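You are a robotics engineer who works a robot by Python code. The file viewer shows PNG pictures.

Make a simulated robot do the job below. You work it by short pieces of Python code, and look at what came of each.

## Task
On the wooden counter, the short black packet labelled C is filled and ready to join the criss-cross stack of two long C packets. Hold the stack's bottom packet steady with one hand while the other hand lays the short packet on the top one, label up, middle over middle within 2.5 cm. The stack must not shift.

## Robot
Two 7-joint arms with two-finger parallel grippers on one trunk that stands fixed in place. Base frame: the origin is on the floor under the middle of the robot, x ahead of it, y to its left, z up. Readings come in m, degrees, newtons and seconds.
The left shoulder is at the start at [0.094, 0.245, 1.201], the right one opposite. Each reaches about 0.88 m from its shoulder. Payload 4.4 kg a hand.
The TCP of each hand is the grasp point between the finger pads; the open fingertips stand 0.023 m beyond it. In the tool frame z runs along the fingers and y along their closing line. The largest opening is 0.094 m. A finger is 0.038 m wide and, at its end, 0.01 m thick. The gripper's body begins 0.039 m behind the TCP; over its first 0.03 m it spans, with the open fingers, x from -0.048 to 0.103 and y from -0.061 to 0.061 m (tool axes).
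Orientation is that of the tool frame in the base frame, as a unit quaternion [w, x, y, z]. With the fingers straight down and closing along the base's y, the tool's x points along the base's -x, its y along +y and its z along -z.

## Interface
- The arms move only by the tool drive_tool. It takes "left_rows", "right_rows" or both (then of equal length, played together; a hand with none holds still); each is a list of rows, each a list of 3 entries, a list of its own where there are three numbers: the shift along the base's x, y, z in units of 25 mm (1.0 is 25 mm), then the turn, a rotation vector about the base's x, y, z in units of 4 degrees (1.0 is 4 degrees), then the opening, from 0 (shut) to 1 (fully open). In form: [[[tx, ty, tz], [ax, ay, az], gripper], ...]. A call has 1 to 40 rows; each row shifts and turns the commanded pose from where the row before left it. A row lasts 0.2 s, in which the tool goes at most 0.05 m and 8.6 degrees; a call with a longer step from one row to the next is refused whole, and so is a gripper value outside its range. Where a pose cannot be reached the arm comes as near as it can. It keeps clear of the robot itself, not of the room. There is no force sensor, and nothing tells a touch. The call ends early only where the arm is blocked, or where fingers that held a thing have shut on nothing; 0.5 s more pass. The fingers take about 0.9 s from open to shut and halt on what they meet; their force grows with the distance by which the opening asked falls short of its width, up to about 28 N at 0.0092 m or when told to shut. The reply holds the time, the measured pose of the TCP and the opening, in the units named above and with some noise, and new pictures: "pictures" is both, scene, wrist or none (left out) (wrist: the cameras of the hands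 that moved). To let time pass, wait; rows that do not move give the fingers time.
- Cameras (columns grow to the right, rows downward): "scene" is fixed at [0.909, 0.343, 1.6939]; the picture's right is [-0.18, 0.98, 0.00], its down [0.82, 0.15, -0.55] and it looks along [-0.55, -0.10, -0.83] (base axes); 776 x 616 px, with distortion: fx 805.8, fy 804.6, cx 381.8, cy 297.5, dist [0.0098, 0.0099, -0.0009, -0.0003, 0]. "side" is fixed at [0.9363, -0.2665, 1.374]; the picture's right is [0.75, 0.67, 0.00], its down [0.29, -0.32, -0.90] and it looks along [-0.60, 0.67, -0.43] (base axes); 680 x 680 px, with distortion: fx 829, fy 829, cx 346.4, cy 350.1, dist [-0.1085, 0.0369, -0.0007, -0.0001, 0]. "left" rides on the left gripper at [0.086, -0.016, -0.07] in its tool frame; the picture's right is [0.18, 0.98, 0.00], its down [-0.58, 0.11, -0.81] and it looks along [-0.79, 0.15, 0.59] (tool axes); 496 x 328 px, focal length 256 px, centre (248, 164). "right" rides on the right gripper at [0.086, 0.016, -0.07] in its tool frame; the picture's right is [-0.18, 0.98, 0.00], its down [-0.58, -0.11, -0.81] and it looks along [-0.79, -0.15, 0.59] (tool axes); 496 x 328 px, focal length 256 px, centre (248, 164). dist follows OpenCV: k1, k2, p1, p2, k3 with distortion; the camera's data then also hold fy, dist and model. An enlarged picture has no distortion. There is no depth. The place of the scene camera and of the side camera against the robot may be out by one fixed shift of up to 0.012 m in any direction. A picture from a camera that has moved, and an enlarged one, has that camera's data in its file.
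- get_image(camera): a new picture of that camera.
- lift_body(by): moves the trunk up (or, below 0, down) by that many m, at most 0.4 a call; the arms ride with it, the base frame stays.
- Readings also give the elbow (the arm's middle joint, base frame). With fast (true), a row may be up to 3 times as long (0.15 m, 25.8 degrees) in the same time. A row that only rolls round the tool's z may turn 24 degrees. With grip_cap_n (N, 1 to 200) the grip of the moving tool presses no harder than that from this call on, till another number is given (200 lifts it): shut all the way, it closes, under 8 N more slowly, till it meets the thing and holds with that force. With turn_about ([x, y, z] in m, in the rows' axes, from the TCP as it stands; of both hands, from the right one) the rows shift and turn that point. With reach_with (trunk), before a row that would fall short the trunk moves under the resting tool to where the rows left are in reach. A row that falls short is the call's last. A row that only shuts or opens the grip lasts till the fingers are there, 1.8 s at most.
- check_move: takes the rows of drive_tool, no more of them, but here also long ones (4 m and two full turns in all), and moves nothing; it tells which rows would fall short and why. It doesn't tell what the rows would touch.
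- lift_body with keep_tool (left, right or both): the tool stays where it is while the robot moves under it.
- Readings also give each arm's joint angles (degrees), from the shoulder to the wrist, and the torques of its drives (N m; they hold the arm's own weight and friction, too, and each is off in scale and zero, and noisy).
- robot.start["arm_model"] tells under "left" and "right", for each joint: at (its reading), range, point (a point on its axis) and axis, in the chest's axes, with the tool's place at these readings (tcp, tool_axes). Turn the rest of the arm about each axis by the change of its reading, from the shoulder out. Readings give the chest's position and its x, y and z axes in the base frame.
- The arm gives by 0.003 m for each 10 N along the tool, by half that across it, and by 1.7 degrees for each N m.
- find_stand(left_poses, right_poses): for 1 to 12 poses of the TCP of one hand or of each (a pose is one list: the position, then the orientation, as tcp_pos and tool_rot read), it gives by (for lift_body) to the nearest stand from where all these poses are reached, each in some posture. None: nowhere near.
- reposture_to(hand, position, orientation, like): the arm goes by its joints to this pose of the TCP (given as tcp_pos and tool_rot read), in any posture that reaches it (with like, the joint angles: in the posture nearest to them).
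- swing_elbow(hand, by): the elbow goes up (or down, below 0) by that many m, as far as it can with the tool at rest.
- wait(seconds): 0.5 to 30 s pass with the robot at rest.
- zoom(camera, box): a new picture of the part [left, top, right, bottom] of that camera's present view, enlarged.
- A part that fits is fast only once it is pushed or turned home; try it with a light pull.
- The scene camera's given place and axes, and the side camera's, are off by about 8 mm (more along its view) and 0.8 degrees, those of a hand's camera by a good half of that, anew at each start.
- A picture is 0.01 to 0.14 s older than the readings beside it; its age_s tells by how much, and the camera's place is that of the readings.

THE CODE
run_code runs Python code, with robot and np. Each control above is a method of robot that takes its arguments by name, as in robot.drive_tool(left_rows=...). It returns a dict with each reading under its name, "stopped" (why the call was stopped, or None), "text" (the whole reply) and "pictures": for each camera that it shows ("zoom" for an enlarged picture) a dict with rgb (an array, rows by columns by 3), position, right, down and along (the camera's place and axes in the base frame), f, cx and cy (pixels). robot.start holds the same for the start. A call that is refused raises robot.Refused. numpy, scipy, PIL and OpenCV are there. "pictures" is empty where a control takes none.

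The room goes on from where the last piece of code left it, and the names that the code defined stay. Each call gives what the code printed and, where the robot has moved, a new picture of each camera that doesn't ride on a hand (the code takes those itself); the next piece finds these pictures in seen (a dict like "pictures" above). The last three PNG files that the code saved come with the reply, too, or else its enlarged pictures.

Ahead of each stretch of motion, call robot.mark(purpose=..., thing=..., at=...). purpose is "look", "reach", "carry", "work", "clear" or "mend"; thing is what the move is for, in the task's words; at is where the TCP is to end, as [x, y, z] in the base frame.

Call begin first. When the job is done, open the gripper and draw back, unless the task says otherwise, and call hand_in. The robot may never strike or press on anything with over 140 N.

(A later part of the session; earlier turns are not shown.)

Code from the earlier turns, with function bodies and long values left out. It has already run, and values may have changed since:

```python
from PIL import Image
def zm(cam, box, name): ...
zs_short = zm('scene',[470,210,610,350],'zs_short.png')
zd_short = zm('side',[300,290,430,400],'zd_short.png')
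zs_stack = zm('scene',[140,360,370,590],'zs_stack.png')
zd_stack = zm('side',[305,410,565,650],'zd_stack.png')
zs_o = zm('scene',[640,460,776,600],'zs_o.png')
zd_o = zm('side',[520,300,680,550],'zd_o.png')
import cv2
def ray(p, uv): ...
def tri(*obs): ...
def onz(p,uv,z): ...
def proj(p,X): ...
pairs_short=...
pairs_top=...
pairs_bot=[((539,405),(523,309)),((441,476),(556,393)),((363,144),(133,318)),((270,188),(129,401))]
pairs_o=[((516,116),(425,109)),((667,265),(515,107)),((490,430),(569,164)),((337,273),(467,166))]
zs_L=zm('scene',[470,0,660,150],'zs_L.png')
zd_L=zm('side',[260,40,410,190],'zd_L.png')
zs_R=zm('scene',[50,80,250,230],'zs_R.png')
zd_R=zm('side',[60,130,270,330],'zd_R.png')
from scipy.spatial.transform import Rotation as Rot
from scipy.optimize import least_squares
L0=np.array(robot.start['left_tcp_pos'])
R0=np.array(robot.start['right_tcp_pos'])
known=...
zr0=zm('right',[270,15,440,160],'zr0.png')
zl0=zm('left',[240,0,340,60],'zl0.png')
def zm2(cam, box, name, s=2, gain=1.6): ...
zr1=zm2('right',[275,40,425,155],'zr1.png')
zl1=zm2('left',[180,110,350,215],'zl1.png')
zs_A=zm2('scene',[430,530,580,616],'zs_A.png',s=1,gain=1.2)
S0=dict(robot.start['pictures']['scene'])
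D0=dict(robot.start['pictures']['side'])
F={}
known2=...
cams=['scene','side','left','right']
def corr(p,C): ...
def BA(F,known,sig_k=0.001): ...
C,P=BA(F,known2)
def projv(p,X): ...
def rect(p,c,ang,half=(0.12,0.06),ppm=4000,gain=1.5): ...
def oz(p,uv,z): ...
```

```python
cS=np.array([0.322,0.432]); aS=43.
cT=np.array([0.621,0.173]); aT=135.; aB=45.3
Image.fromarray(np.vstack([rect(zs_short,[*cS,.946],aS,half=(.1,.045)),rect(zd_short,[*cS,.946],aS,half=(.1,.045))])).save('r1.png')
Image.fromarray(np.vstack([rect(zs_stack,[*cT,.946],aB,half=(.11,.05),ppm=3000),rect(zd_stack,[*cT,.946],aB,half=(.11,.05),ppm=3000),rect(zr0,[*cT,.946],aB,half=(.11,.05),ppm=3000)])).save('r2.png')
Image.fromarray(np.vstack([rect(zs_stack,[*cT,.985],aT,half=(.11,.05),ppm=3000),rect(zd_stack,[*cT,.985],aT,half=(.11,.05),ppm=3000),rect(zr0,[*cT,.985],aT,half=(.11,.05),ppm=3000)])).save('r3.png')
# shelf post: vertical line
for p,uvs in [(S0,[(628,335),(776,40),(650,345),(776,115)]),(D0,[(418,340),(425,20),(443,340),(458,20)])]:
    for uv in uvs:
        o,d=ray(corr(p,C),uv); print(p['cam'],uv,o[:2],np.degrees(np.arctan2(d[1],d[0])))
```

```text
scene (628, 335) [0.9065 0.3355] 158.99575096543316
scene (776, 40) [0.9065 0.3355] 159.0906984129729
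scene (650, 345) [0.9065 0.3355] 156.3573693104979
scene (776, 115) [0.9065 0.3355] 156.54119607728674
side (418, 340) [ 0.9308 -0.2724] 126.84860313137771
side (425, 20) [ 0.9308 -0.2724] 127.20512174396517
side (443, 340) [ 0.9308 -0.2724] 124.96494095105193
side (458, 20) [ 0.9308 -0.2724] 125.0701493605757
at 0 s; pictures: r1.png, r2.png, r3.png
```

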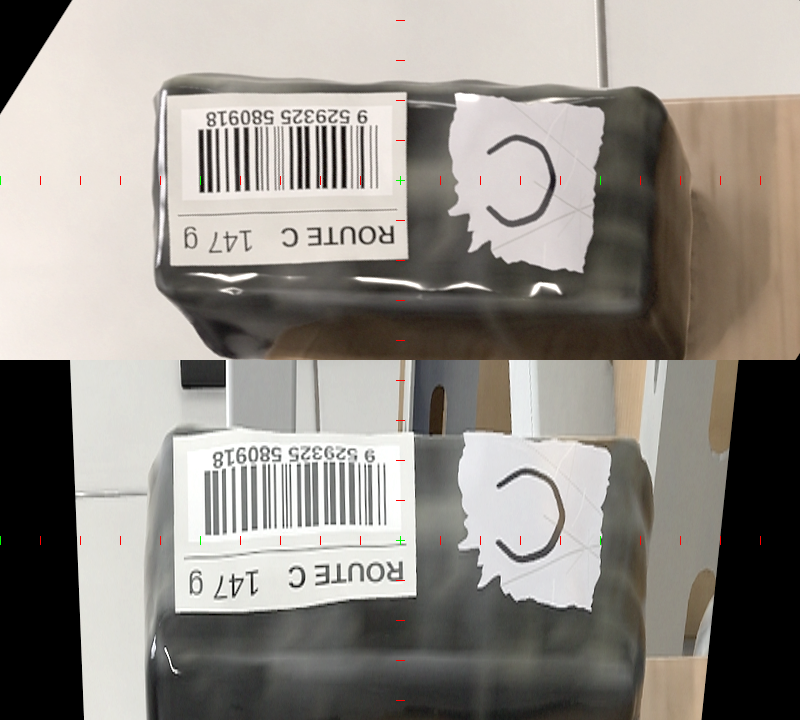

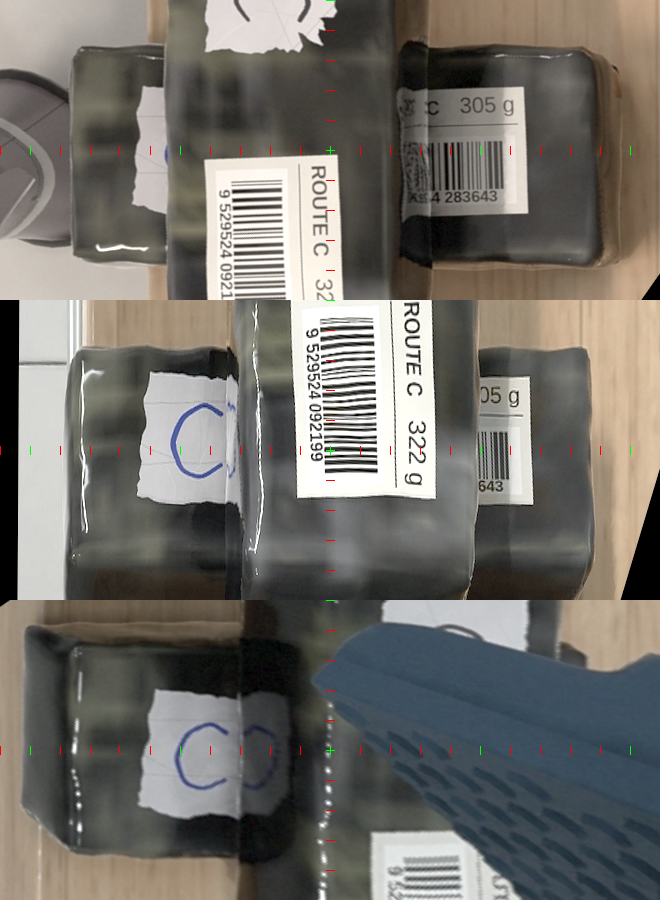

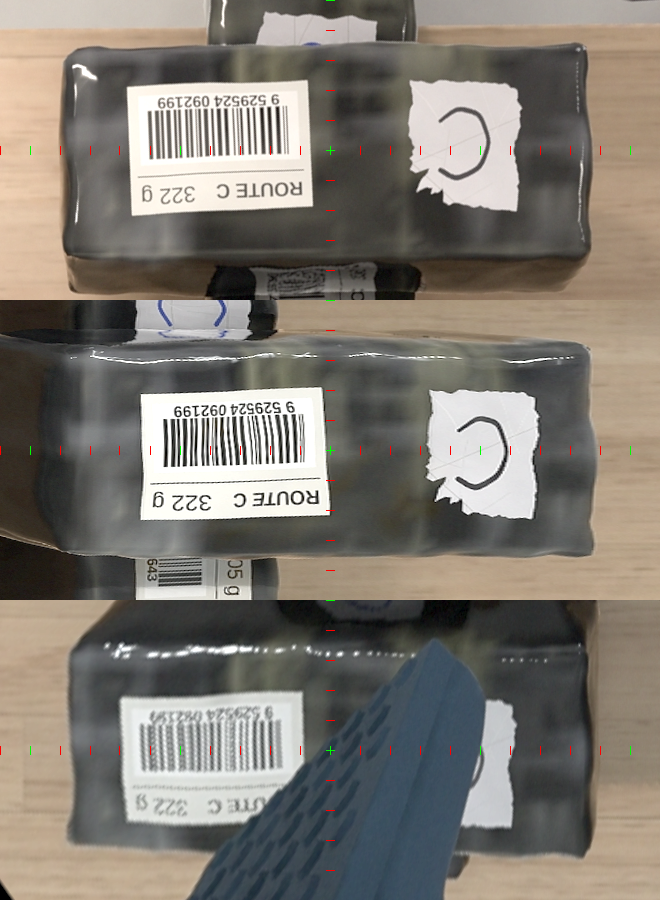

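```python
def q2R(q): return Rot.from_quat([q[1],q[2],q[3],q[0]])
def R2q(R): x,y,z,w=R.as_quat(); return [w,x,y,z]
Rdown=Rot.from_matrix(np.array([[-1,0,0],[0,1,0],[0,0,-1.]]).T)
def ori(yaw,tilt=0): # tilt: fingers swing forward from straight down
    return Rot.from_euler('z',yaw,degrees=True)*Rot.from_euler('y',-tilt,degrees=True)*Rdown
AM=robot.start['arm_model']
def fk(h,q,cp=None,ca=None):
    m=AM[h]; cp=np.array(robot.start['chest position']) if cp is None else np.array(cp); ca=np.array(robot.start['chest axes']).T if ca is None else np.array(ca).T
    R=np.eye(3); t=np.zeros(3); pts=[]
    for i in range(7):
        p=np.array(m['point'][i]); a=np.array(m['axis'][i]); a/=np.linalg.norm(a)
        pts.append(R@p+t)
        Ri=Rot.from_rotvec(a*np.radians(q[i]-m['at'][i])).as_matrix()
        t=R@(p-Ri@p)+t; R=R@Ri
    pts.append(R@np.array(m['tcp'])+t)
    return np.array([cp+ca@p for p in pts]), ca@R@np.array(m['tool_axes']).T
for h in ('left','right'): print(*fk(h,AM[h]['at']))
def row(p0,Ra,p1,Rb,g): return [list((np.array(p1)-p0)/.025), list(np.degrees((Rb*Ra.inv()).as_rotvec())/4), g]
RL0=q2R(robot.start['left_tool_rot']); RR0=q2R(robot.start['right_tool_rot'])
cS=np.array([0.3245,0.4305]); aS=41.
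cB=np.array([0.622,0.172]); uB=np.array([np.cos(np.radians(45)),np.sin(np.radians(45)),0]); vB=np.array([-uB[1],uB[0],0])
gL=np.array([*cS,0.940]); pL=np.array([*cT,1.018])
r=robot.check_move(left_rows=[row(L0,RL0,gL+[0,0,.07],ori(aS),1),row(gL+[0,0,.07],ori(aS),gL,ori(aS),1),row(gL,ori(aS),gL+[0,0,.1],ori(aS),1),row(gL+[0,0,.1],ori(aS),pL+[0,0,.04],ori(45),1),row(pL+[0,0,.04],ori(45),pL,ori(45),1)])
print(r)
for tilt in (45,60,70,80):
    gR=np.array([*cB,0.936])-0.07*uB; Rg=ori(45,tilt); pre=gR-0.07*Rg.as_matrix()[:,2]
    r=robot.check_move(right_rows=[row(R0,RR0,pre,Rg,1),row(pre,Rg,gR,Rg,1)]); print(tilt,r['text'])
```

```text
[[0.0979 0.1705 1.2008]
 [0.0946 0.2444 1.2017]
 [0.0872 0.3564 1.1967]
 [0.0956 0.6201 1.204 ]
 [0.177  0.5655 1.2641]
 [0.3124 0.4014 1.3638]
 [0.3124 0.4014 1.3087]
 [0.3124 0.4013 1.2018]] [[-1.     -0.0003 -0.0001]
 [-0.0003  1.     -0.0001]
 [ 0.0001 -0.0001 -1.    ]]
[[ 0.098  -0.1711  1.2008]
 [ 0.1237 -0.2373  1.2214]
 [ 0.2341 -0.2566  1.2299]
 [ 0.496  -0.2715  1.2584]
 [ 0.504  -0.1611  1.2896]
 [ 0.4553  0.0622  1.3445]
 [ 0.4552  0.0622  1.2895]
 [ 0.4552  0.0622  1.1824]] [[-1.     -0.001  -0.0008]
 [-0.001   1.     -0.    ]
 [ 0.0008  0.     -1.    ]]
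{'stopped': None, 'text': 'every row is in reach', 'every row is in reach': '', 'pictures': {}}
45 every row is in reach
60 right hand would fall short: row 1, 2 (row 1: joint 5 at its end (1 is at the shoulder); short by 0.012 m and 4.0 degrees; another posture of the arm reaches the last pose; with reach_with the robot looks for a place from which the rows are in reach)
70 right hand would fall short: row 1, 2 (row 1: joint 5 at its end (1 is at the shoulder); short by 0.045 m and 16.0 degrees; another posture of the arm reaches the last pose; with reach_with the robot looks for a place from which the rows are in reach)
80 right hand would fall short: row 1, 2 (row 1: joint 5 at its end (1 is at the shoulder); short by 0.071 m and 26.0 degrees; another posture of the arm reaches the last pose; with reach_with the robot looks for a place from which the rows are in reach)
at 0 s; pictures: scene, side
```

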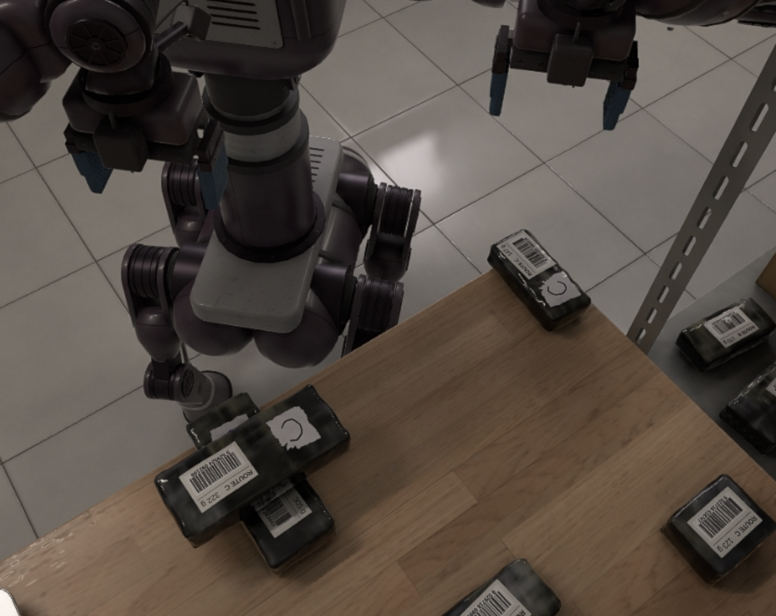

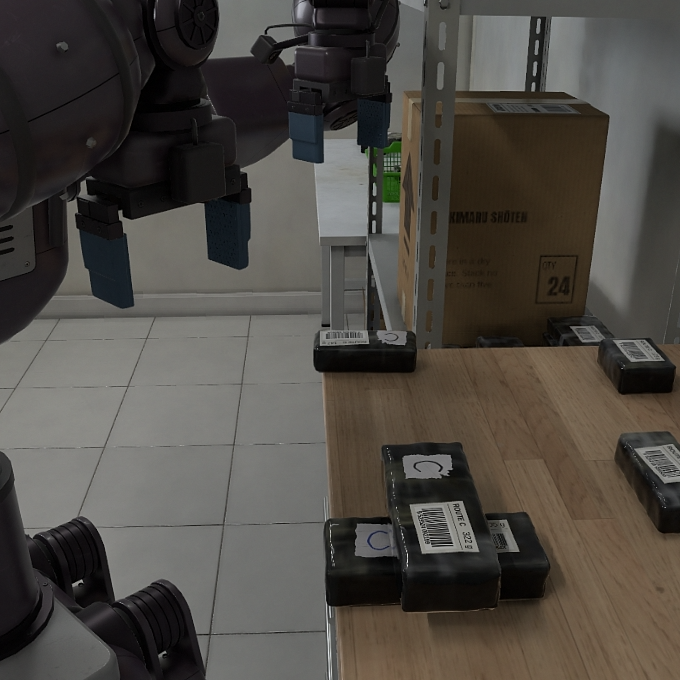

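```python
def ik(h,p,R,q0,w=0.002,elb=None,lim=True,cp=None,ca=None):
    rng=np.array(AM[h]['range'],float)
    def res(q):
        pts,M=fk(h,q,cp,ca)
        r=list((pts[-1]-p)*100)+list(Rot.from_matrix(M@R.as_matrix().T).as_rotvec()*30)+list((q-q0)*w)
        if elb is not None: r.append((pts[3][2]-elb)*20)
        return r
    b=(rng[:,0]-.2,rng[:,1]+.2) if lim else (-np.inf,np.inf)
    s=least_squares(res,np.clip(q0,rng[:,0],rng[:,1]),bounds=b)
    return s.x, np.linalg.norm(res(s.x)[:6])
def slerp(Ra,Rb,s): return Rot.from_rotvec((Rb*Ra.inv()).as_rotvec()*s)*Ra
post=np.array([0.30,0.572])
def segd(a,b,c):
    t=np.clip((c-a)@(b-a)/((b-a)@(b-a)),0,1); return np.linalg.norm(a+t*(b-a)-c)
def sim(h,q,way,n=6,lim=True):
    q=np.array(q,float)
    for (pa,Ra),(pb,Rb) in zip(way[:-1],way[1:]):
        for s in np.linspace(0,1,n+1)[1:]:
            q,e=ik(h,pa+(pb-pa)*s,slerp(Ra,Rb,s),q,lim=lim); pts,_=fk(h,q)
            print(pts[-1].round(3),q.round(0),round(e,3),'elb',pts[3].round(3),'dpost',round(min(segd(pts[3][:2],pts[5][:2],post),segd(pts[1][:2],pts[3][:2],post)),3))
        print()
    return q
qL=sim('left',AM['left']['at'],[(L0,RL0),(gL+[0,0,.07],ori(aS)),(gL,ori(aS)),(gL+[0,0,.1],ori(aS)),(pL+[0,0,.04],ori(45)),(pL,ori(45))],n=4)
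for tilt in (50,60,70):
    gR=np.array([*cB,0.936])-0.07*uB; Rg=ori(45,tilt); pre=gR-0.06*Rg.as_matrix()[:,2]
    print(tilt); qR=sim('right',AM['right']['at'],[(R0,RR0),(pre,Rg),(gR,Rg)],n=4,lim=False)
```

```text
[0.314 0.408 1.154] [ -13.   82.   51.  142.  109. -112.   57.] 0.0 elb [0.076 0.619 1.177] dpost 0.113
[0.318 0.416 1.106] [ -17.   78.   45.  143.  100. -108.   63.] 0.0 elb [0.057 0.615 1.155] dpost 0.113
[0.321 0.423 1.058] [ -19.   75.   38.  143.   90. -104.   70.] 0.0 elb [0.041 0.611 1.137] dpost 0.112
[0.324 0.431 1.01 ] [ -20.   72.   30.  141.   81. -100.   77.] 0.0 elb [0.029 0.605 1.118] dpost 0.109

[0.324 0.431 0.993] [-21.  72.  27. 141.  78. -98.  76.] 0.0 elb [0.026 0.603 1.113] dpost 0.11
[0.324 0.431 0.975] [-21.  71.  24. 140.  75. -96.  76.] 0.0 elb [0.024 0.601 1.107] dpost 0.111
[0.324 0.431 0.958] [-21.  70.  21. 139.  72. -95.  75.] 0.0 elb [0.022 0.599 1.101] dpost 0.112
[0.324 0.431 0.94 ] [-20.  69.  18. 138.  70. -93.  74.] 0.0 elb [0.02  0.597 1.094] dpost 0.113

[0.325 0.43  0.965] [-21.  70.  22. 140.  73. -95.  75.] 0.0 elb [0.022 0.6   1.103] dpost 0.112
[0.325 0.43  0.99 ] [-21.  71.  27. 141.  78. -98.  76.] 0.0 elb [0.026 0.602 1.111] dpost 0.11
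[0.325 0.43  1.015] [ -20.   72.   31.  141.   82. -101.   77.] 0.0 elb [0.03  0.605 1.118] dpost 0.109
[0.325 0.43  1.04 ] [ -19.   74.   35.  141.   86. -103.   78.] 0.0 elb [0.036 0.608 1.126] dpost 0.108

[0.399 0.366 1.044] [  14.   74.    6.  138.   86. -108.   93.] 0.001 elb [0.166 0.601 1.102] dpost 0.075
[0.473 0.302 1.049] [  38.   63.  -13.  129.   81. -115.  101.] 0.001 elb [0.279 0.552 1.068] dpost 0.029
[0.547 0.237 1.053] [  54.   55.  -27.  117.   77. -115.  104.] 0.0 elb [0.362 0.495 1.075] dpost 0.099
[0.621 0.173 1.058] [  65.   44.  -34.  101.   71. -115.  102.] 0.0 elb [0.423 0.423 1.084] dpost 0.191

[0.621 0.173 1.048] [  65.   44.  -35.  101.   71. -114.  102.] 0.0 elb [0.421 0.424 1.079] dpost 0.189
[0.621 0.173 1.038] [  64.   44.  -35.  101.   70. -113.  101.] 0.0 elb [0.418 0.425 1.074] dpost 0.187
[0.621 0.173 1.028] [  63.   44.  -36.  101.   69. -112.  101.] 0.0 elb [0.415 0.426 1.07 ] dpost 0.185
[0.621 0.173 1.018] [  62.   44.  -36.  101.   68. -111.  101.] 0.0 elb [0.413 0.426 1.065] dpost 0.184

50
[0.476 0.07  1.13 ] [ 98.  32. -63. 116. -97.  95. -88.] 0.0 elb [ 0.496 -0.286  1.233] dpost 0.539
[0.497 0.076 1.078] [  93.   34.  -69.  119. -115.   85.  -97.] 0.0 elb [ 0.493 -0.304  1.203] dpost 0.552
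[0.519 0.083 1.026] [  88.   35.  -75.  120. -134.   73. -104.] 0.0 elb [ 0.486 -0.323  1.167] dpost 0.569
[0.54  0.09  0.975] [  81.   36.  -81.  117. -154.   59. -111.] 0.0 elb [ 0.473 -0.341  1.124] dpost 0.59

[0.548 0.098 0.965] [  81.   34.  -81.  114. -154.   57. -111.] 0.0 elb [ 0.474 -0.333  1.119] dpost 0.584
[0.556 0.106 0.955] [  80.   33.  -81.  111. -155.   56. -112.] 0.0 elb [ 0.474 -0.324  1.113] dpost 0.579
[0.564 0.114 0.946] [  80.   31.  -82.  109. -155.   55. -112.] 0.0 elb [ 0.475 -0.316  1.108] dpost 0.573
[0.573 0.123 0.936] [  80.   30.  -82.  106. -155.   53. -112.] 0.0 elb [ 0.475 -0.306  1.103] dpost 0.568

60
[0.475 0.069 1.128] [  97.   33.  -63.  117. -100.   95.  -87.] 0.0 elb [ 0.496 -0.289  1.233] dpost 0.541
[0.495 0.074 1.074] [  92.   35.  -70.  122. -121.   84.  -94.] 0.0 elb [ 0.492 -0.311  1.199] dpost 0.557
[0.515 0.08  1.02 ] [  85.   36.  -77.  123. -145.   71.  -99.] 0.0 elb [ 0.481 -0.334  1.155] dpost 0.578
[0.536 0.086 0.966] [  77.   37.  -82.  119. -171.   56. -103.] 0.0 elb [ 0.461 -0.355  1.101] dpost 0.601

[0.545 0.095 0.959] [  77.   35.  -83.  116. -171.   54. -103.] 0.0 elb [ 0.463 -0.346  1.097] dpost 0.594
[0.554 0.104 0.951] [  77.   34.  -83.  113. -171.   53. -103.] 0.0 elb [ 0.465 -0.337  1.093] dpost 0.588
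[0.563 0.113 0.944] [  77.   32.  -83.  110. -171.   51. -104.] 0.0 elb [ 0.466 -0.327  1.089] dpost 0.582
[0.573 0.123 0.936] [  77.   30.  -83.  107. -171.   50. -104.] 0.0 elb [ 0.467 -0.317  1.085] dpost 0.575

70
[0.474 0.068 1.125] [  97.   33.  -64.  119. -102.   94.  -85.] 0.0 elb [ 0.495 -0.293  1.232] dpost 0.543
[0.494 0.073 1.069] [  91.   35.  -72.  125. -128.   83.  -91.] 0.0 elb [ 0.49  -0.317  1.194] dpost 0.562
[0.513 0.078 1.013] [  83.   37.  -80.  125. -157.   70.  -94.] 0.0 elb [ 0.476 -0.342  1.14 ] dpost 0.585
[0.533 0.083 0.957] [  72.   37.  -84.  119. -189.   53.  -95.] 0.001 elb [ 0.449 -0.365  1.076] dpost 0.61

[0.543 0.093 0.951] [  73.   36.  -84.  116. -189.   52.  -95.] 0.0 elb [ 0.451 -0.355  1.073] dpost 0.602
[0.553 0.103 0.946] [  73.   34.  -84.  113. -188.   51.  -95.] 0.0 elb [ 0.454 -0.345  1.071] dpost 0.595
[0.563 0.113 0.941] [  73.   32.  -84.  110. -188.   49.  -94.] 0.0 elb [ 0.456 -0.335  1.069] dpost 0.588
[0.573 0.123 0.936] [  74.   31.  -84.  107. -188.   48.  -94.] 0.0 elb [ 0.458 -0.324  1.067] dpost 0.581
at 0 s; pictures: none, as the robot has not moved
```

```python
def chest(dz,upright):
    a=np.radians(10.64*(1-dz/0.176)) if upright else np.radians(10.64)
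    return [0.424*np.sin(a),0,1.2045+dz],[[np.cos(a),0,-np.sin(a)],[0,1,0],[np.sin(a),0,np.cos(a)]]
def sim(h,q,way,n=6,lim=True,cp=None,ca=None,show=True):
    q=np.array(q,float)
    for (pa,Ra),(pb,Rb) in zip(way[:-1],way[1:]):
        for s in np.linspace(0,1,n+1)[1:]:
            q,e=ik(h,pa+(pb-pa)*s,slerp(Ra,Rb,s),q,lim=lim,cp=cp,ca=ca); pts,_=fk(h,q,cp,ca)
            if show or (s==1 and pb is way[-1][0]): print(pts[-1].round(3),q.round(0),round(e,3),'elb',pts[3].round(3),'dpost',round(min(segd(pts[3][:2],pts[5][:2],post),segd(pts[1][:2],pts[3][:2],post)),3))
    return q
for dz in (0.12,0.17):
  for up in (False,True):
    print('=====',dz,up)
    qL=np.array(AM['left']['at']); qR=np.array(AM['right']['at'])
    for s in (.33,.66,1):
        cp,ca=chest(dz*s,up); qL,_=ik('left',L0,RL0,qL,cp=cp,ca=ca); qR,_=ik('right',R0,RR0,qR,cp=cp,ca=ca)
    q=sim('left',qL,[(L0,RL0),(gL,ori(aS))],n=4,cp=cp,ca=ca,show=False)
    sim('left',q,[(gL+[0,0,.04],ori(aS)),(pL+[0,0,.03],ori(45))],n=5,cp=cp,ca=ca)
    for tilt in (35,45,55):
        gR=np.array([*cB,0.94])-0.07*uB; Rg=ori(45,tilt)
        print(tilt,end=' '); q=sim('right',qR,[(R0,RR0),(gR,Rg)],n=5,lim=False,cp=cp,ca=ca,show=False)
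        ez=fk('right',q,cp,ca)[0][3][2]
        for de in (-.06,.06):
            q2,e=ik('right',gR,Rg,q,elb=ez+de,lim=False,cp=cp,ca=ca); print('      ',de,q2.round(0),round(e,3))
```

```text
===== 0.12 False
[0.325 0.431 0.94 ] [-66. 145.   9. 125.  30. -16. 148.] 0.016 elb [0.329 0.502 1.442] dpost 0.076
[0.384 0.379 0.994] [-55. 147.  13. 128.  68. -20. 120.] 0.003 elb [0.333 0.477 1.485] dpost 0.101
[0.443 0.328 1.007] [-60. 147.  31. 122.  86. -31. 109.] 0.001 elb [0.344 0.475 1.467] dpost 0.106
[0.496 0.285 1.033] [-66. 147.  47. 115.  94. -41. 104.] 1.785 elb [0.351 0.476 1.45 ] dpost 0.109
[0.533 0.259 1.071] [-66. 147.  55. 112.  99. -45. 101.] 6.182 elb [0.352 0.473 1.453] dpost 0.112
[0.563 0.238 1.105] [-66. 147.  61. 109. 102. -47. 100.] 11.264 elb [0.353 0.471 1.455] dpost 0.114
35 [0.573 0.123 0.94 ] [  78.   23.  -90.   91. -143.   49. -120.] 0.0 elb [ 0.47  -0.266  1.195] dpost 0.555
       -0.06 [  67.   21.  -77.   91. -146.   56. -133.] 0.0
       0.06 [  89.   21. -103.   91. -142.   41. -106.] 0.0
45 [0.573 0.123 0.94 ] [  75.   24.  -91.   93. -159.   45. -110.] 0.0 elb [ 0.462 -0.281  1.179] dpost 0.564
       -0.06 [  64.   23.  -77.   93. -159.   50. -126.] 0.0
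       0.06 [  86.   23. -104.   93. -162.   41.  -93.] 0.001
55 [0.573 0.123 0.94 ] [  71.   25.  -90.   94. -177.   43. -101.] 0.0 elb [ 0.45  -0.294  1.158] dpost 0.572
       -0.06 [  60.   23.  -76.   94. -174.   44. -120.] 0.0
       0.06 [  83.   23. -104.   94. -181.   43.  -81.] 0.001
===== 0.12 True
[0.324 0.431 0.94 ] [-10.  65. -11. 122.  56. -83.  72.] 0.0 elb [0.018 0.582 1.16 ] dpost 0.116
[0.384 0.379 0.994] [  6.  61. -15. 123.  59. -96.  79.] 0.0 elb [0.093 0.568 1.138] dpost 0.116
[0.443 0.328 1.007] [  19.   54.  -22.  117.   58. -102.   84.] 0.0 elb [0.168 0.532 1.112] dpost 0.111
[0.502 0.276 1.021] [  31.   46.  -27.  109.   56. -106.   86.] 0.0 elb [0.238 0.486 1.103] dpost 0.106
[0.562 0.225 1.034] [  41.   39.  -30.   98.   54. -108.   87.] 0.0 elb [0.299 0.434 1.11 ] dpost 0.138
[0.621 0.173 1.048] [  50.   31.  -33.   85.   52. -107.   86.] 0.0 elb [0.351 0.376 1.13 ] dpost 0.202
35 [0.573 0.123 0.94 ] [  72.   19.  -89.   80. -136.   43. -130.] 0.0 elb [ 0.417 -0.253  1.2  ] dpost 0.555
       -0.06 [  61.   17.  -74.   80. -140.   52. -142.] 0.0
       0.06 [  83.   17. -104.   80. -133.   34. -116.] 0.0
45 [0.573 0.123 0.94 ] [  69.   20.  -89.   83. -152.   38. -119.] 0.0 elb [ 0.409 -0.27   1.184] dpost 0.564
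       -0.06 [  58.   19.  -74.   83. -153.   44. -136.] 0.0
       0.06 [  80.   19. -104.   83. -156.   33.  -99.] 0.001
55 [0.573 0.123 0.94 ] [  64.   21.  -86.   84. -171.   35. -109.] 0.0 elb [ 0.394 -0.284  1.156] dpost 0.572
       -0.06 [  52.   19.  -71.   84. -167.   38. -131.] 0.001
       0.06 [  75.   20. -101.   84. -177.   34.  -86.] 0.001
===== 0.17 False
[0.326 0.438 0.986] [-66. 147.   7. 124.  21. -13. 158.] 4.709 elb [0.34  0.492 1.491] dpost 0.089
[0.383 0.382 1.002] [-66. 147.  21. 123.  60. -20. 126.] 0.87 elb [0.345 0.486 1.493] dpost 0.097
[0.437 0.337 1.028] [-66. 147.  32. 120.  79. -28. 112.] 2.495 elb [0.348 0.481 1.495] dpost 0.103
[0.483 0.301 1.062] [-66. 147.  42. 116.  90. -34. 106.] 5.411 elb [0.35  0.478 1.498] dpost 0.107
[0.521 0.273 1.096] [-66. 147.  50. 113.  96. -39. 102.] 9.325 elb [0.352 0.475 1.501] dpost 0.11
[0.552 0.25  1.129] [-66. 147.  56. 110. 100. -42. 101.] 13.987 elb [0.353 0.472 1.503] dpost 0.113
35 [0.573 0.123 0.94 ] [  76.   20.  -93.   84. -147.   44. -118.] 0.0 elb [ 0.461 -0.253  1.222] dpost 0.555
       -0.06 [  64.   19.  -79.   84. -149.   51. -133.] 0.0
       0.06 [  87.   17. -108.   84. -146.   37. -101.] 0.001
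45 [0.573 0.123 0.94 ] [  72.   21.  -93.   86. -164.   41. -108.] 0.0 elb [ 0.451 -0.269  1.204] dpost 0.564
       -0.06 [  60.   20.  -78.   86. -163.   45. -127.] 0.0
       0.06 [  84.   19. -108.   86. -167.   38.  -87.] 0.001
55 [0.573 0.123 0.94 ] [  68.   22.  -92.   87. -183.   39.  -97.] 0.0 elb [ 0.436 -0.283  1.18 ] dpost 0.572
       -0.06 [  55.   20.  -76.   87. -178.   38. -120.] 0.001
       0.06 [  80.   20. -107.   87. -187.   40.  -75.] 0.001
===== 0.17 True
[0.324 0.431 0.94 ] [ -8.  59. -17. 113.  51. -82.  68.] 0.0 elb [0.01  0.56  1.171] dpost 0.121
[0.384 0.379 0.994] [  5.  55. -20. 115.  53. -93.  75.] 0.0 elb [0.079 0.545 1.156] dpost 0.129
[0.443 0.328 1.007] [ 17.  48. -24. 109.  51. -99.  78.] 0.0 elb [0.149 0.508 1.136] dpost 0.134
[0.502 0.276 1.021] [  27.   41.  -28.  101.   50. -102.   80.] 0.0 elb [0.215 0.463 1.131] dpost 0.138
[0.562 0.225 1.034] [  37.   34.  -31.   89.   48. -103.   81.] 0.0 elb [0.274 0.411 1.141] dpost 0.163
[0.621 0.173 1.048] [  47.   26.  -33.   75.   46. -101.   80.] 0.0 elb [0.327 0.352 1.166] dpost 0.222
35 [0.573 0.123 0.94 ] [  67.   13.  -92.   67. -133.   36. -135.] 0.0 elb [ 0.383 -0.228  1.229] dpost 0.555
       -0.06 [  56.   12.  -74.   67. -140.   45. -150.] 0.0
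       0.06 [  79.   11. -111.   67. -129.   25. -117.] 0.001
45 [0.573 0.123 0.94 ] [  64.   15.  -91.   70. -152.   30. -121.] 0.0 elb [ 0.375 -0.245  1.211] dpost 0.564
       -0.06 [  52.   13.  -73.   70. -152.   37. -143.] 0.001
       0.06 [  75.   13. -109.   70. -159.   25.  -94.] 0.001
55 [0.573 0.123 0.94 ] [  57.   16.  -86.   71. -174.   27. -111.] 0.001 elb [ 0.355 -0.261  1.179] dpost 0.572
       -0.06 [  45.   13.  -67.   71. -165.   29. -141.] 0.001
       0.06 [  69.   15. -104.   71. -184.   26.  -80.] 0.001
at 0 s; pictures: none, as the robot has not moved
```

```python
robot.mark(purpose='reach',thing='short black packet labelled C',at=[float(v) for v in gL])
st=robot.lift_body(by=0.16,keep_tool='both')
print(st['text'])
```

```text
t: 3.0
left_tcp_pos: [0.3111, 0.401, 1.2018]
left_tool_rot: [0.0, 0.001, 1.0, 0.0]
left_gripper_width: 0.0942
left_joint angles: [-16.0, 88.8, 15.3, 139.3, 89.7, -90.5, 44.3]
left_joint torques: [4.64, 16.97, 9.07, 0.23, 0.28, 0.03, -0.1]
left_elbow: [0.0423, 0.6203, 1.3605]
right_tcp_pos: [0.4543, 0.0627, 1.1823]
right_tool_rot: [0.001, -0.001, 1.0, 0.0]
right_gripper_width: 0.0942
right_joint angles: [81.2, 26.7, -72.6, 104.9, -95.5, 90.3, -86.9]
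right_joint torques: [15.33, 3.44, 13.48, 0.72, -0.33, 0.06, 0.23]
right_elbow: [0.4454, -0.2831, 1.3433]
trunk travel left (down, up): [-0.372, 0.016]
chest position: [0.0303, 0.0001, 1.3636]
chest axes: [[1.0, 0.0, 0.0006], [0.0, 1.0, 0.0001], [-0.0006, -0.0001, 1.0]]
at 3 s; pictures: scene, side
```

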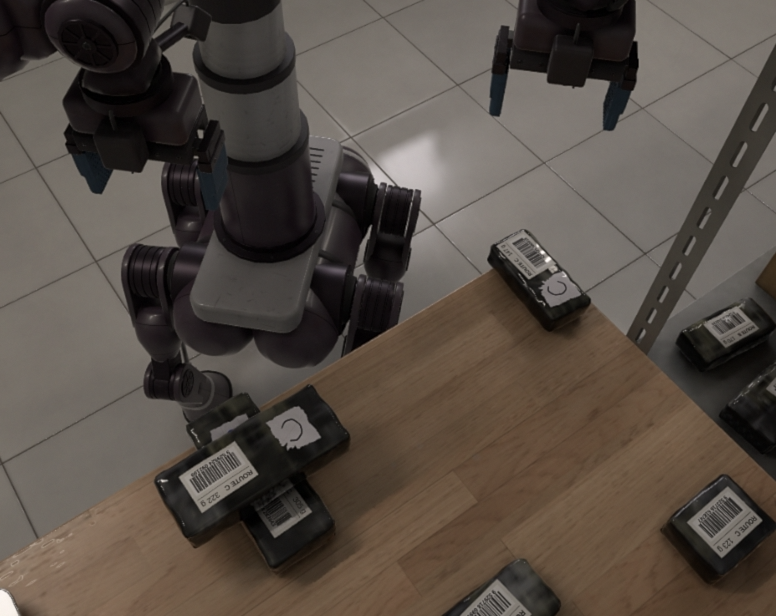

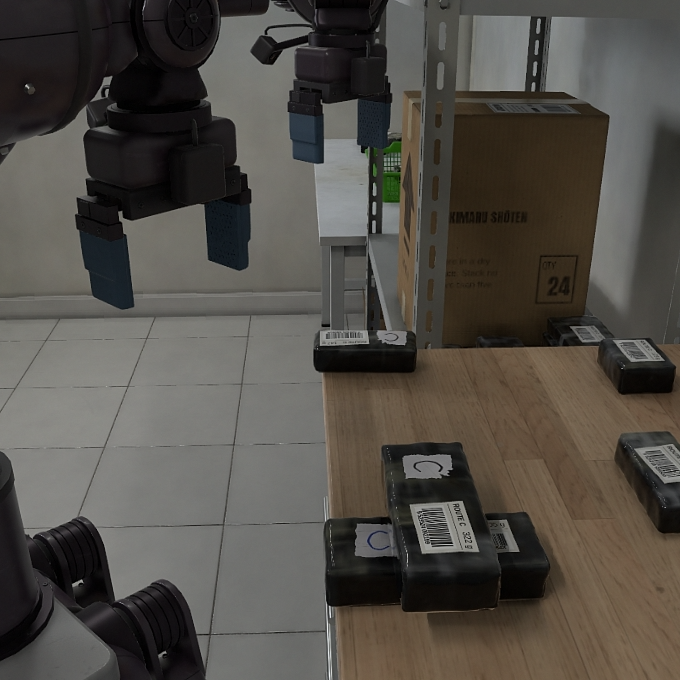

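```python
cp,ca=st['chest position'],st['chest axes']
uS=np.array([np.cos(np.radians(aS)),np.sin(np.radians(aS)),0]); vS=np.array([-uS[1],uS[0],0])
gL=np.array([*cS,0.940])+0.008*uS; pL=np.array([*cT,1.018])+0.008*uB
def pose(st,h): return np.array(st[h+'_tcp_pos']), q2R(st[h+'_tool_rot'])
q=sim('left',st['left_joint angles'],[pose(st,'left'),(gL,ori(aS))],n=4,cp=cp,ca=ca)
sim('left',q,[(gL+[0,0,.04],ori(aS)),(pL+[0,0,.03],ori(45))],n=6,cp=cp,ca=ca)
for tilt in (44,47,50):
    gR=np.array([*cB,0.9435])-0.072*uB; Rg=ori(45,tilt); pre=gR-0.065*Rg.as_matrix()[:,2]
    print(tilt); q=sim('right',st['right_joint angles'],[pose(st,'right'),(pre,Rg),(gR,Rg)],n=2,lim=False,cp=cp,ca=ca)
    print(robot.check_move(right_rows=[row(*pose(st,'right'),pre,Rg,1),row(pre,Rg,gR,Rg,1)])['text'])
```

```text
[0.316 0.41  1.136] [-14.  83.   3. 137.  78. -88.  52.] 0.0 elb [0.039 0.618 1.319] dpost 0.12
[0.321 0.418 1.071] [-13.  76.  -6. 132.  68. -86.  59.] 0.0 elb [0.033 0.608 1.27 ] dpost 0.117
[0.326 0.427 1.005] [-12.  69. -12. 125.  60. -83.  64.] 0.0 elb [0.026 0.592 1.223] dpost 0.115
[0.331 0.436 0.94 ] [-12.  62. -16. 117.  53. -80.  69.] 0.0 elb [0.021 0.571 1.18 ] dpost 0.113
[0.38  0.393 0.991] [ -0.  60. -18. 120.  55. -91.  75.] 0.0 elb [0.078 0.564 1.167] dpost 0.116
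[0.429 0.35  1.003] [ 10.  54. -22. 116.  54. -97.  79.] 0.0 elb [0.137 0.537 1.143] dpost 0.117
[0.479 0.307 1.014] [  20.   48.  -26.  110.   53. -101.   82.] 0.0 elb [0.196 0.503 1.13 ] dpost 0.116
[0.528 0.264 1.025] [  28.   41.  -29.  102.   51. -103.   83.] 0.0 elb [0.25  0.464 1.127] dpost 0.119
[0.577 0.222 1.037] [  36.   35.  -32.   93.   50. -104.   84.] 0.0 elb [0.3   0.42  1.135] dpost 0.152
[0.627 0.179 1.048] [  45.   29.  -34.   82.   48. -103.   83.] 0.0 elb [0.344 0.372 1.153] dpost 0.205
44
[0.497 0.076 1.086] [  75.   27.  -84.  105. -125.   70. -103.] 0.0 elb [ 0.435 -0.298  1.303] dpost 0.55
[0.539 0.089 0.99 ] [  65.   26.  -91.   95. -156.   43. -114.] 0.001 elb [ 0.411 -0.31   1.234] dpost 0.585
[0.555 0.105 0.967] [  65.   22.  -91.   87. -156.   40. -115.] 0.0 elb [ 0.41  -0.286  1.222] dpost 0.574
[0.571 0.121 0.944] [  64.   17.  -92.   79. -155.   36. -117.] 0.0 elb [ 0.407 -0.26   1.21 ] dpost 0.564
every row is in reach
47
[0.496 0.075 1.085] [  75.   27.  -84.  106. -127.   69. -102.] 0.0 elb [ 0.434 -0.301  1.301] dpost 0.551
[0.537 0.087 0.988] [  64.   26.  -90.   95. -161.   42. -111.] 0.001 elb [ 0.405 -0.316  1.224] dpost 0.589
[0.554 0.104 0.966] [  63.   22.  -91.   88. -161.   39. -112.] 0.0 elb [ 0.405 -0.292  1.213] dpost 0.577
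[0.571 0.121 0.944] [  63.   18.  -91.   79. -160.   35. -113.] 0.0 elb [ 0.403 -0.265  1.203] dpost 0.567
every row is in reach
50
[0.495 0.074 1.084] [  75.   28.  -84.  107. -129.   69. -100.] 0.0 elb [ 0.433 -0.304  1.299] dpost 0.553
[0.536 0.086 0.985] [  62.   27.  -90.   96. -167.   41. -109.] 0.001 elb [ 0.399 -0.322  1.213] dpost 0.593
[0.553 0.103 0.964] [  61.   22.  -90.   88. -167.   38. -109.] 0.0 elb [ 0.399 -0.297  1.203] dpost 0.58
[0.571 0.121 0.944] [  61.   18.  -91.   79. -166.   34. -110.] 0.0 elb [ 0.398 -0.27   1.194] dpost 0.569
every row is in reach
at 3 s; pictures: scene, side
```

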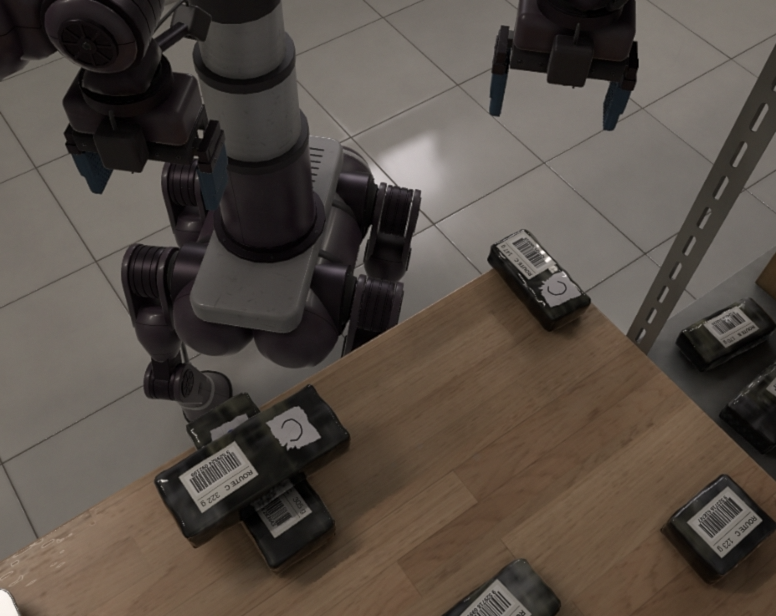

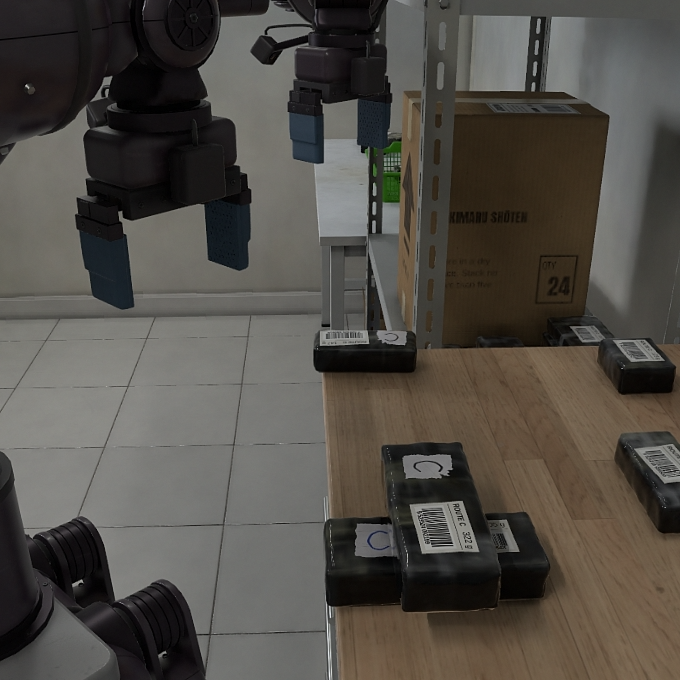

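```python
tilt=48
gR=np.array([*cB,0.943])-0.072*uB; Rg=ori(45,tilt); preR=gR-0.06*Rg.as_matrix()[:,2]
preL=gL+[0,0,0.06]; Rs=ori(aS)
cmd={h:pose(st,h) for h in ('left','right')}
def ease(n): 
    t=np.linspace(0,1,n+1)[1:]; return t*t*(3-2*t)
def line(h,p1,R1,n):
    p0,Ra=cmd[h]; return [(p0+(p1-p0)*s,slerp(Ra,R1,s)) for s in ease(n)]
def rows_of(h,poses,g):
    p,R=cmd[h]; out=[]
    for i,(p1,R1) in enumerate(poses):
        r=row(p,R,p1,R1,float(g if np.isscalar(g) else g[i])); out.append([[float(v) for v in r[0]],[float(v) for v in r[1]],r[2]]); p,R=p1,R1
    return out
def go(left=None,right=None,check=False,**kw):
    global st
    a={}
    for h,v in (('left',left),('right',right)):
        if v: a[h+'_rows']=rows_of(h,*v)
    if check: return robot.check_move(**a)['text']
    st=robot.drive_tool(**a,**kw)
    for h,v in (('left',left),('right',right)):
        if v: cmd[h]=v[0][-1] if st['stopped'] is None else pose(st,h)
    print(st['stopped']); print(st['text'])
    for h in cmd: print(h,'err',pose(st,h)[0]-cmd[h][0],np.degrees((pose(st,h)[1]*cmd[h][1].inv()).as_rotvec()))
    return st
a=dict(left=(line('left',preL,Rs,14),1),right=(line('right',preR,Rg,14),1))
t=go(**a,check=True); print(t)
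if t=='every row is in reach':
    robot.mark(purpose='reach',thing="short black packet labelled C (left hand) and the stack's bottom packet (right hand)",at=[float(v) for v in gL])
    go(**a,pictures='wrist')
    h1={}
    for c in ('left','right'):
        p=dict(st['pictures'][c]); p['cam']=c; h1[c]=p
        Image.fromarray(p['rgb']).resize((992,656),Image.LANCZOS).save(c+'1.png')
```

```text
every row is in reach
None
t: 6.1
left_tcp_pos: [0.3309, 0.4365, 0.9989]
left_tool_rot: [0.0, -0.353, 0.935, -0.001]
left_gripper_width: 0.0942
left_joint angles: [-11.2, 70.5, -13.4, 123.2, 60.7, -81.1, 74.1]
left_joint torques: [5.67, 18.05, 8.83, 4.15, 0.15, 0.01, -0.05]
left_elbow: [0.0299, 0.5947, 1.2298]
right_tcp_pos: [0.5413, 0.0888, 0.9827]
right_tool_rot: [0.372, -0.35, 0.845, 0.157]
right_gripper_width: 0.0942
right_joint angles: [63.4, 25.8, -90.6, 94.0, -162.6, 40.9, -110.3]
right_joint torques: [15.47, 1.85, 12.67, 2.31, -0.82, -0.34, 0.26]
right_elbow: [0.406, -0.3142, 1.2217]
left joints allow a turn about the tool's z of: [260.0, -130.0]
right joints allow a turn about the tool's z of: [350.0, -70.0]
trunk travel left (down, up): [-0.372, 0.016]
chest position: [0.0304, 0.0001, 1.3636]
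chest axes: [[1.0, 0.0, 0.0005], [0.0, 1.0, 0.0], [-0.0005, 0.0, 1.0]]
left err [ 0.0004  0.0008 -0.0011] [-0.1074 -0.0402  0.3671]
right err [ 0.0017 -0.0008 -0.0004] [-0.0558  0.4549  0.1244]
at 6 s; pictures: scene, side, left1.png, right1.png
```

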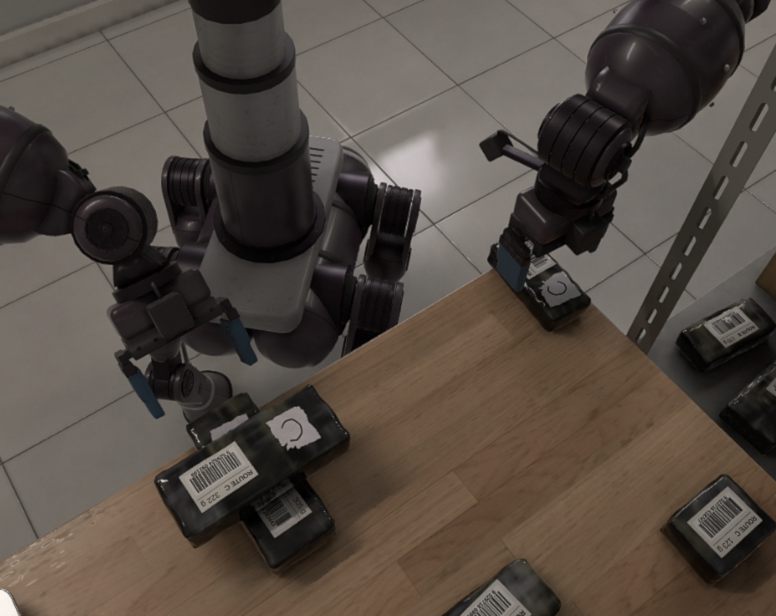

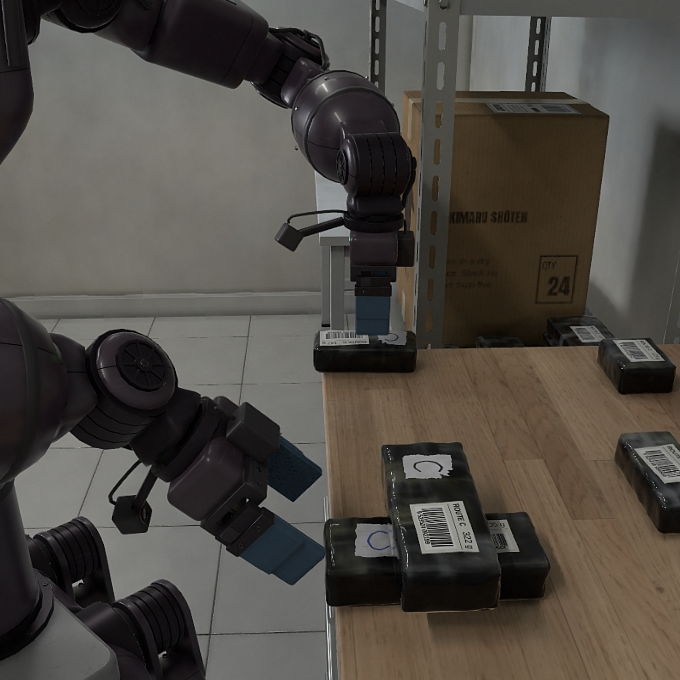

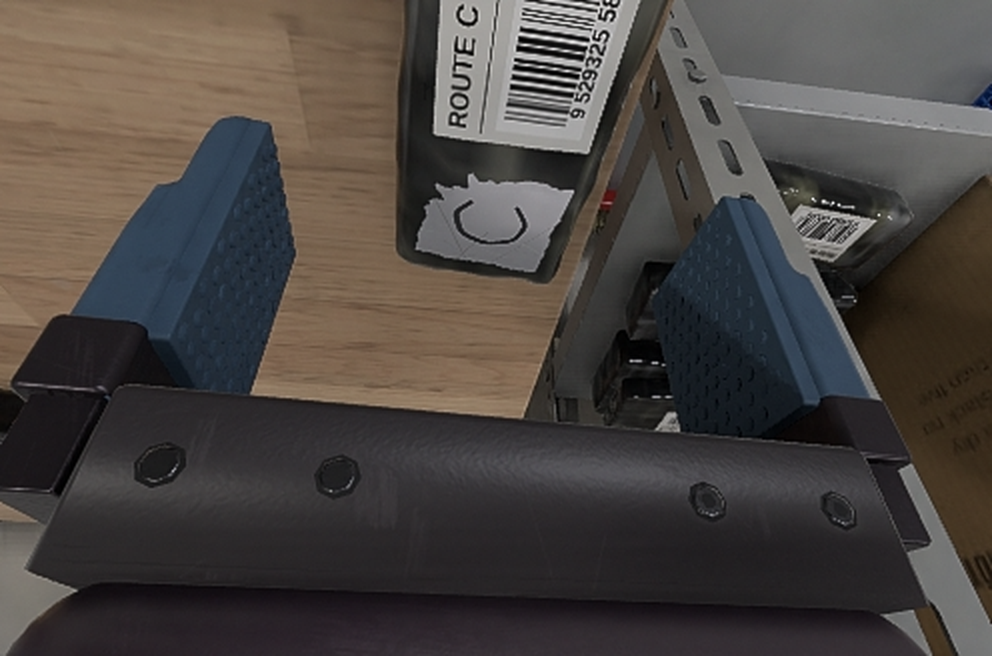

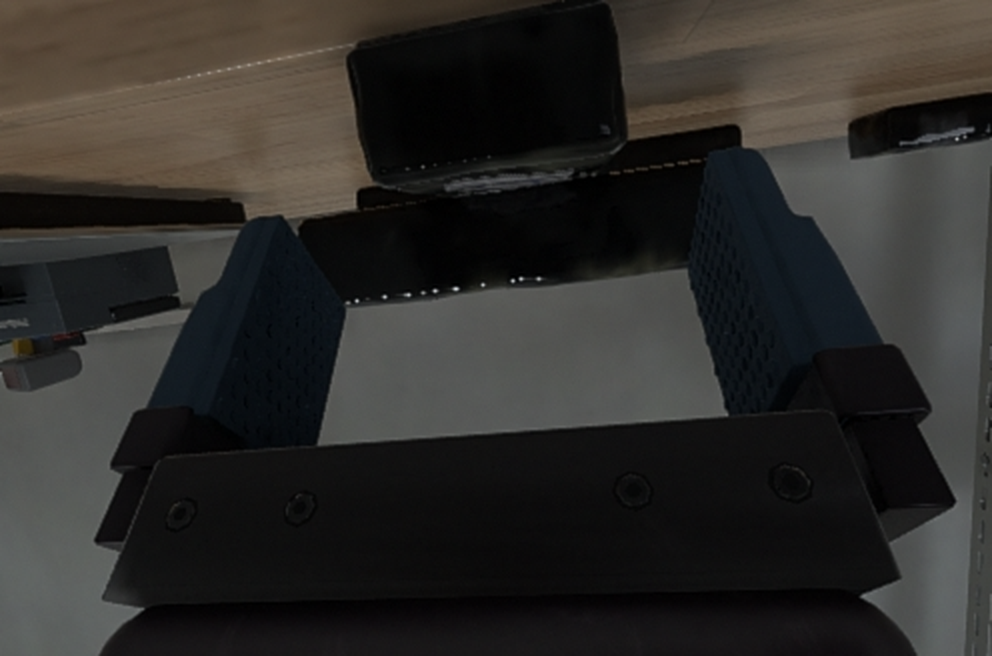

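```python
def onplane(p,uv,P0,n):
    o,d=ray(corr(p,C),uv); return o+d*((P0-o)@n)/(d@n)
B0=np.array([*cB,0])
for c in ('left','right'):
    p=dict(robot.get_image(camera=c)['pictures'][c]); p['cam']=c; print(p['position']-h1[c]['position']); h1[c]=p
for uv in [(348,62),(358,120),(369,172),(611,10),(622,80),(627,135),(480,22),(500,172)]:
    X=onplane(h1['right'],np.array(uv)/2,B0-0.084*uB,uB); print(uv,round((X-B0)@vB,4),round(X[2],4))
for n,uv in [('s1',(434,135)),('s2',(588,154)),('s4',(536,271)),('s5',(415,249))]:
    print(n,oz(h1['left'],np.array(uv)/2,P[n][2])-P[n])
for uv in [(407,2),(399,100),(396,245),(553,280),(600,165),(668,5),(475,275)]:
    X=oz(h1['left'],np.array(uv)/2,.944)-[*cS,0]; print(uv,round(X@uS,4),round(X@vS,4))
zr2=zm2('right',[160,0,340,120],'zr2.png',gain=2.2)
Image.fromarray(rect(h1['left'],[*cS,.945],aS,half=(.1,.045))).save('r1.png')
```

```text
[0. 0. 0.]
[0. 0. 0.]
(348, 62) -0.036 0.9149
(358, 120) -0.0361 0.9297
(369, 172) -0.0356 0.9437
(611, 10) 0.0339 0.9147
(622, 80) 0.0351 0.9313
(627, 135) 0.0352 0.9448
(480, 22) 0.0009 0.9115
(500, 172) 0.001 0.9491
s1 [-0.0018 -0.0012  0.    ]
s2 [-0.0011 -0.002   0.    ]
s4 [-0.0027 -0.0032  0.    ]
s5 [-0.002  -0.0028  0.    ]
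(407, 2) -0.0256 -0.0276
(399, 100) -0.0028 -0.0283
(396, 245) 0.0482 -0.0273
(553, 280) 0.0544 0.0282
(600, 165) 0.0054 0.0276
(668, 5) -0.0359 0.0277
(475, 275) 0.0574 0.0006
at 6 s; pictures: zr2.png, r1.png
```

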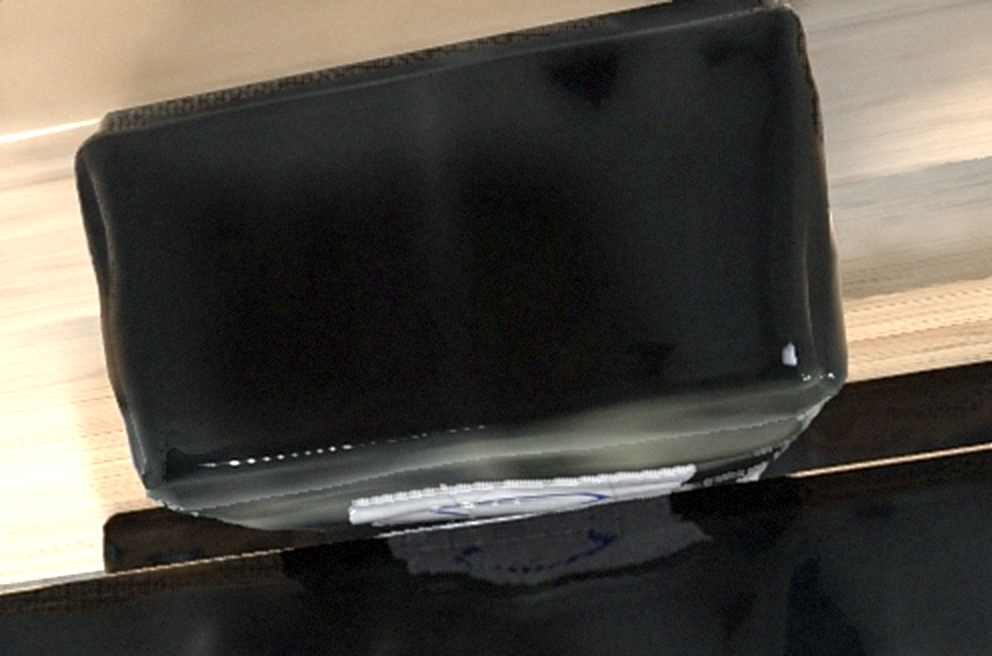

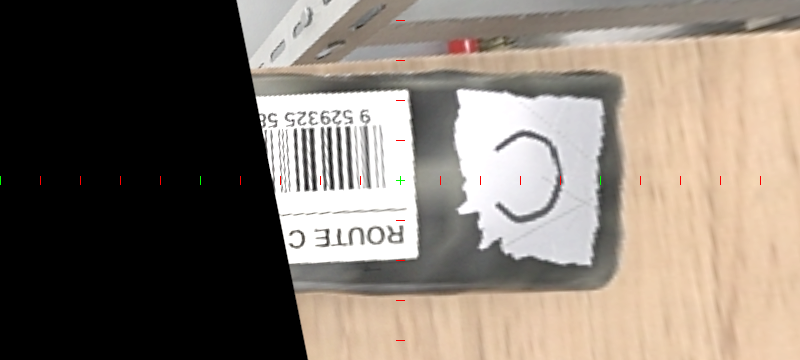

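```python
gR2=gR+0.0005*vB+[0,0,0.0005]; gL2=gL+[0,0,0.0005]-0.001*uS
a=dict(left=(line('left',gL2,Rs,6),1),right=(line('right',gR2,Rg,6),1))
t=go(**a,check=True); print(t)
if t=='every row is in reach':
    robot.mark(purpose='reach',thing="the stack's bottom packet (right hand) and short black packet labelled C (left hand)",at=[float(v) for v in gR2])
    go(**a,pictures='wrist')
    h2={}
    for c in ('left','right'):
        p=dict(st['pictures'][c]); p['cam']=c; h2[c]=p
        Image.fromarray((255*(p['rgb']/255.)**0.6).astype(np.uint8)).resize((992,656),Image.LANCZOS).save(c+'2.png')
    X=pose(st,'right')[0]-B0; print(X@uB,X@vB)
```

```text
every row is in reach
None
t: 7.6
left_tcp_pos: [0.3306, 0.4355, 0.9407]
left_tool_rot: [0.0, -0.353, 0.936, -0.001]
left_gripper_width: 0.0942
left_joint angles: [-10.3, 65.3, -19.0, 117.0, 54.4, -77.3, 71.4]
left_joint torques: [4.68, 17.5, 8.51, 4.98, 0.18, 0.14, -0.07]
left_elbow: [0.0259, 0.5788, 1.1929]
right_tcp_pos: [0.5714, 0.1219, 0.9443]
right_tool_rot: [0.375, -0.35, 0.844, 0.156]
right_gripper_width: 0.0942
right_joint angles: [62.6, 17.8, -91.5, 79.3, -162.4, 34.3, -111.8]
right_joint torques: [14.89, 1.4, 12.74, 2.89, -0.87, -0.08, 0.33]
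right_elbow: [0.3995, -0.2653, 1.2009]
left joints allow a turn about the tool's z of: [260.0, -160.0]
right joints allow a turn about the tool's z of: [350.0, -70.0]
trunk travel left (down, up): [-0.372, 0.016]
chest position: [0.0303, 0.0003, 1.3636]
chest axes: [[1.0, 0.0, 0.0006], [0.0, 1.0, -0.0001], [-0.0006, 0.0001, 1.0]]
left err [0.0008 0.0004 0.0002] [-0.1073 -0.0401  0.3266]
right err [0.0007 0.0005 0.0008] [-0.0145  0.0816  0.0679]
-0.07120565286548532 0.00035355339059326004
at 8 s; pictures: scene, side, left2.png, right2.png
```

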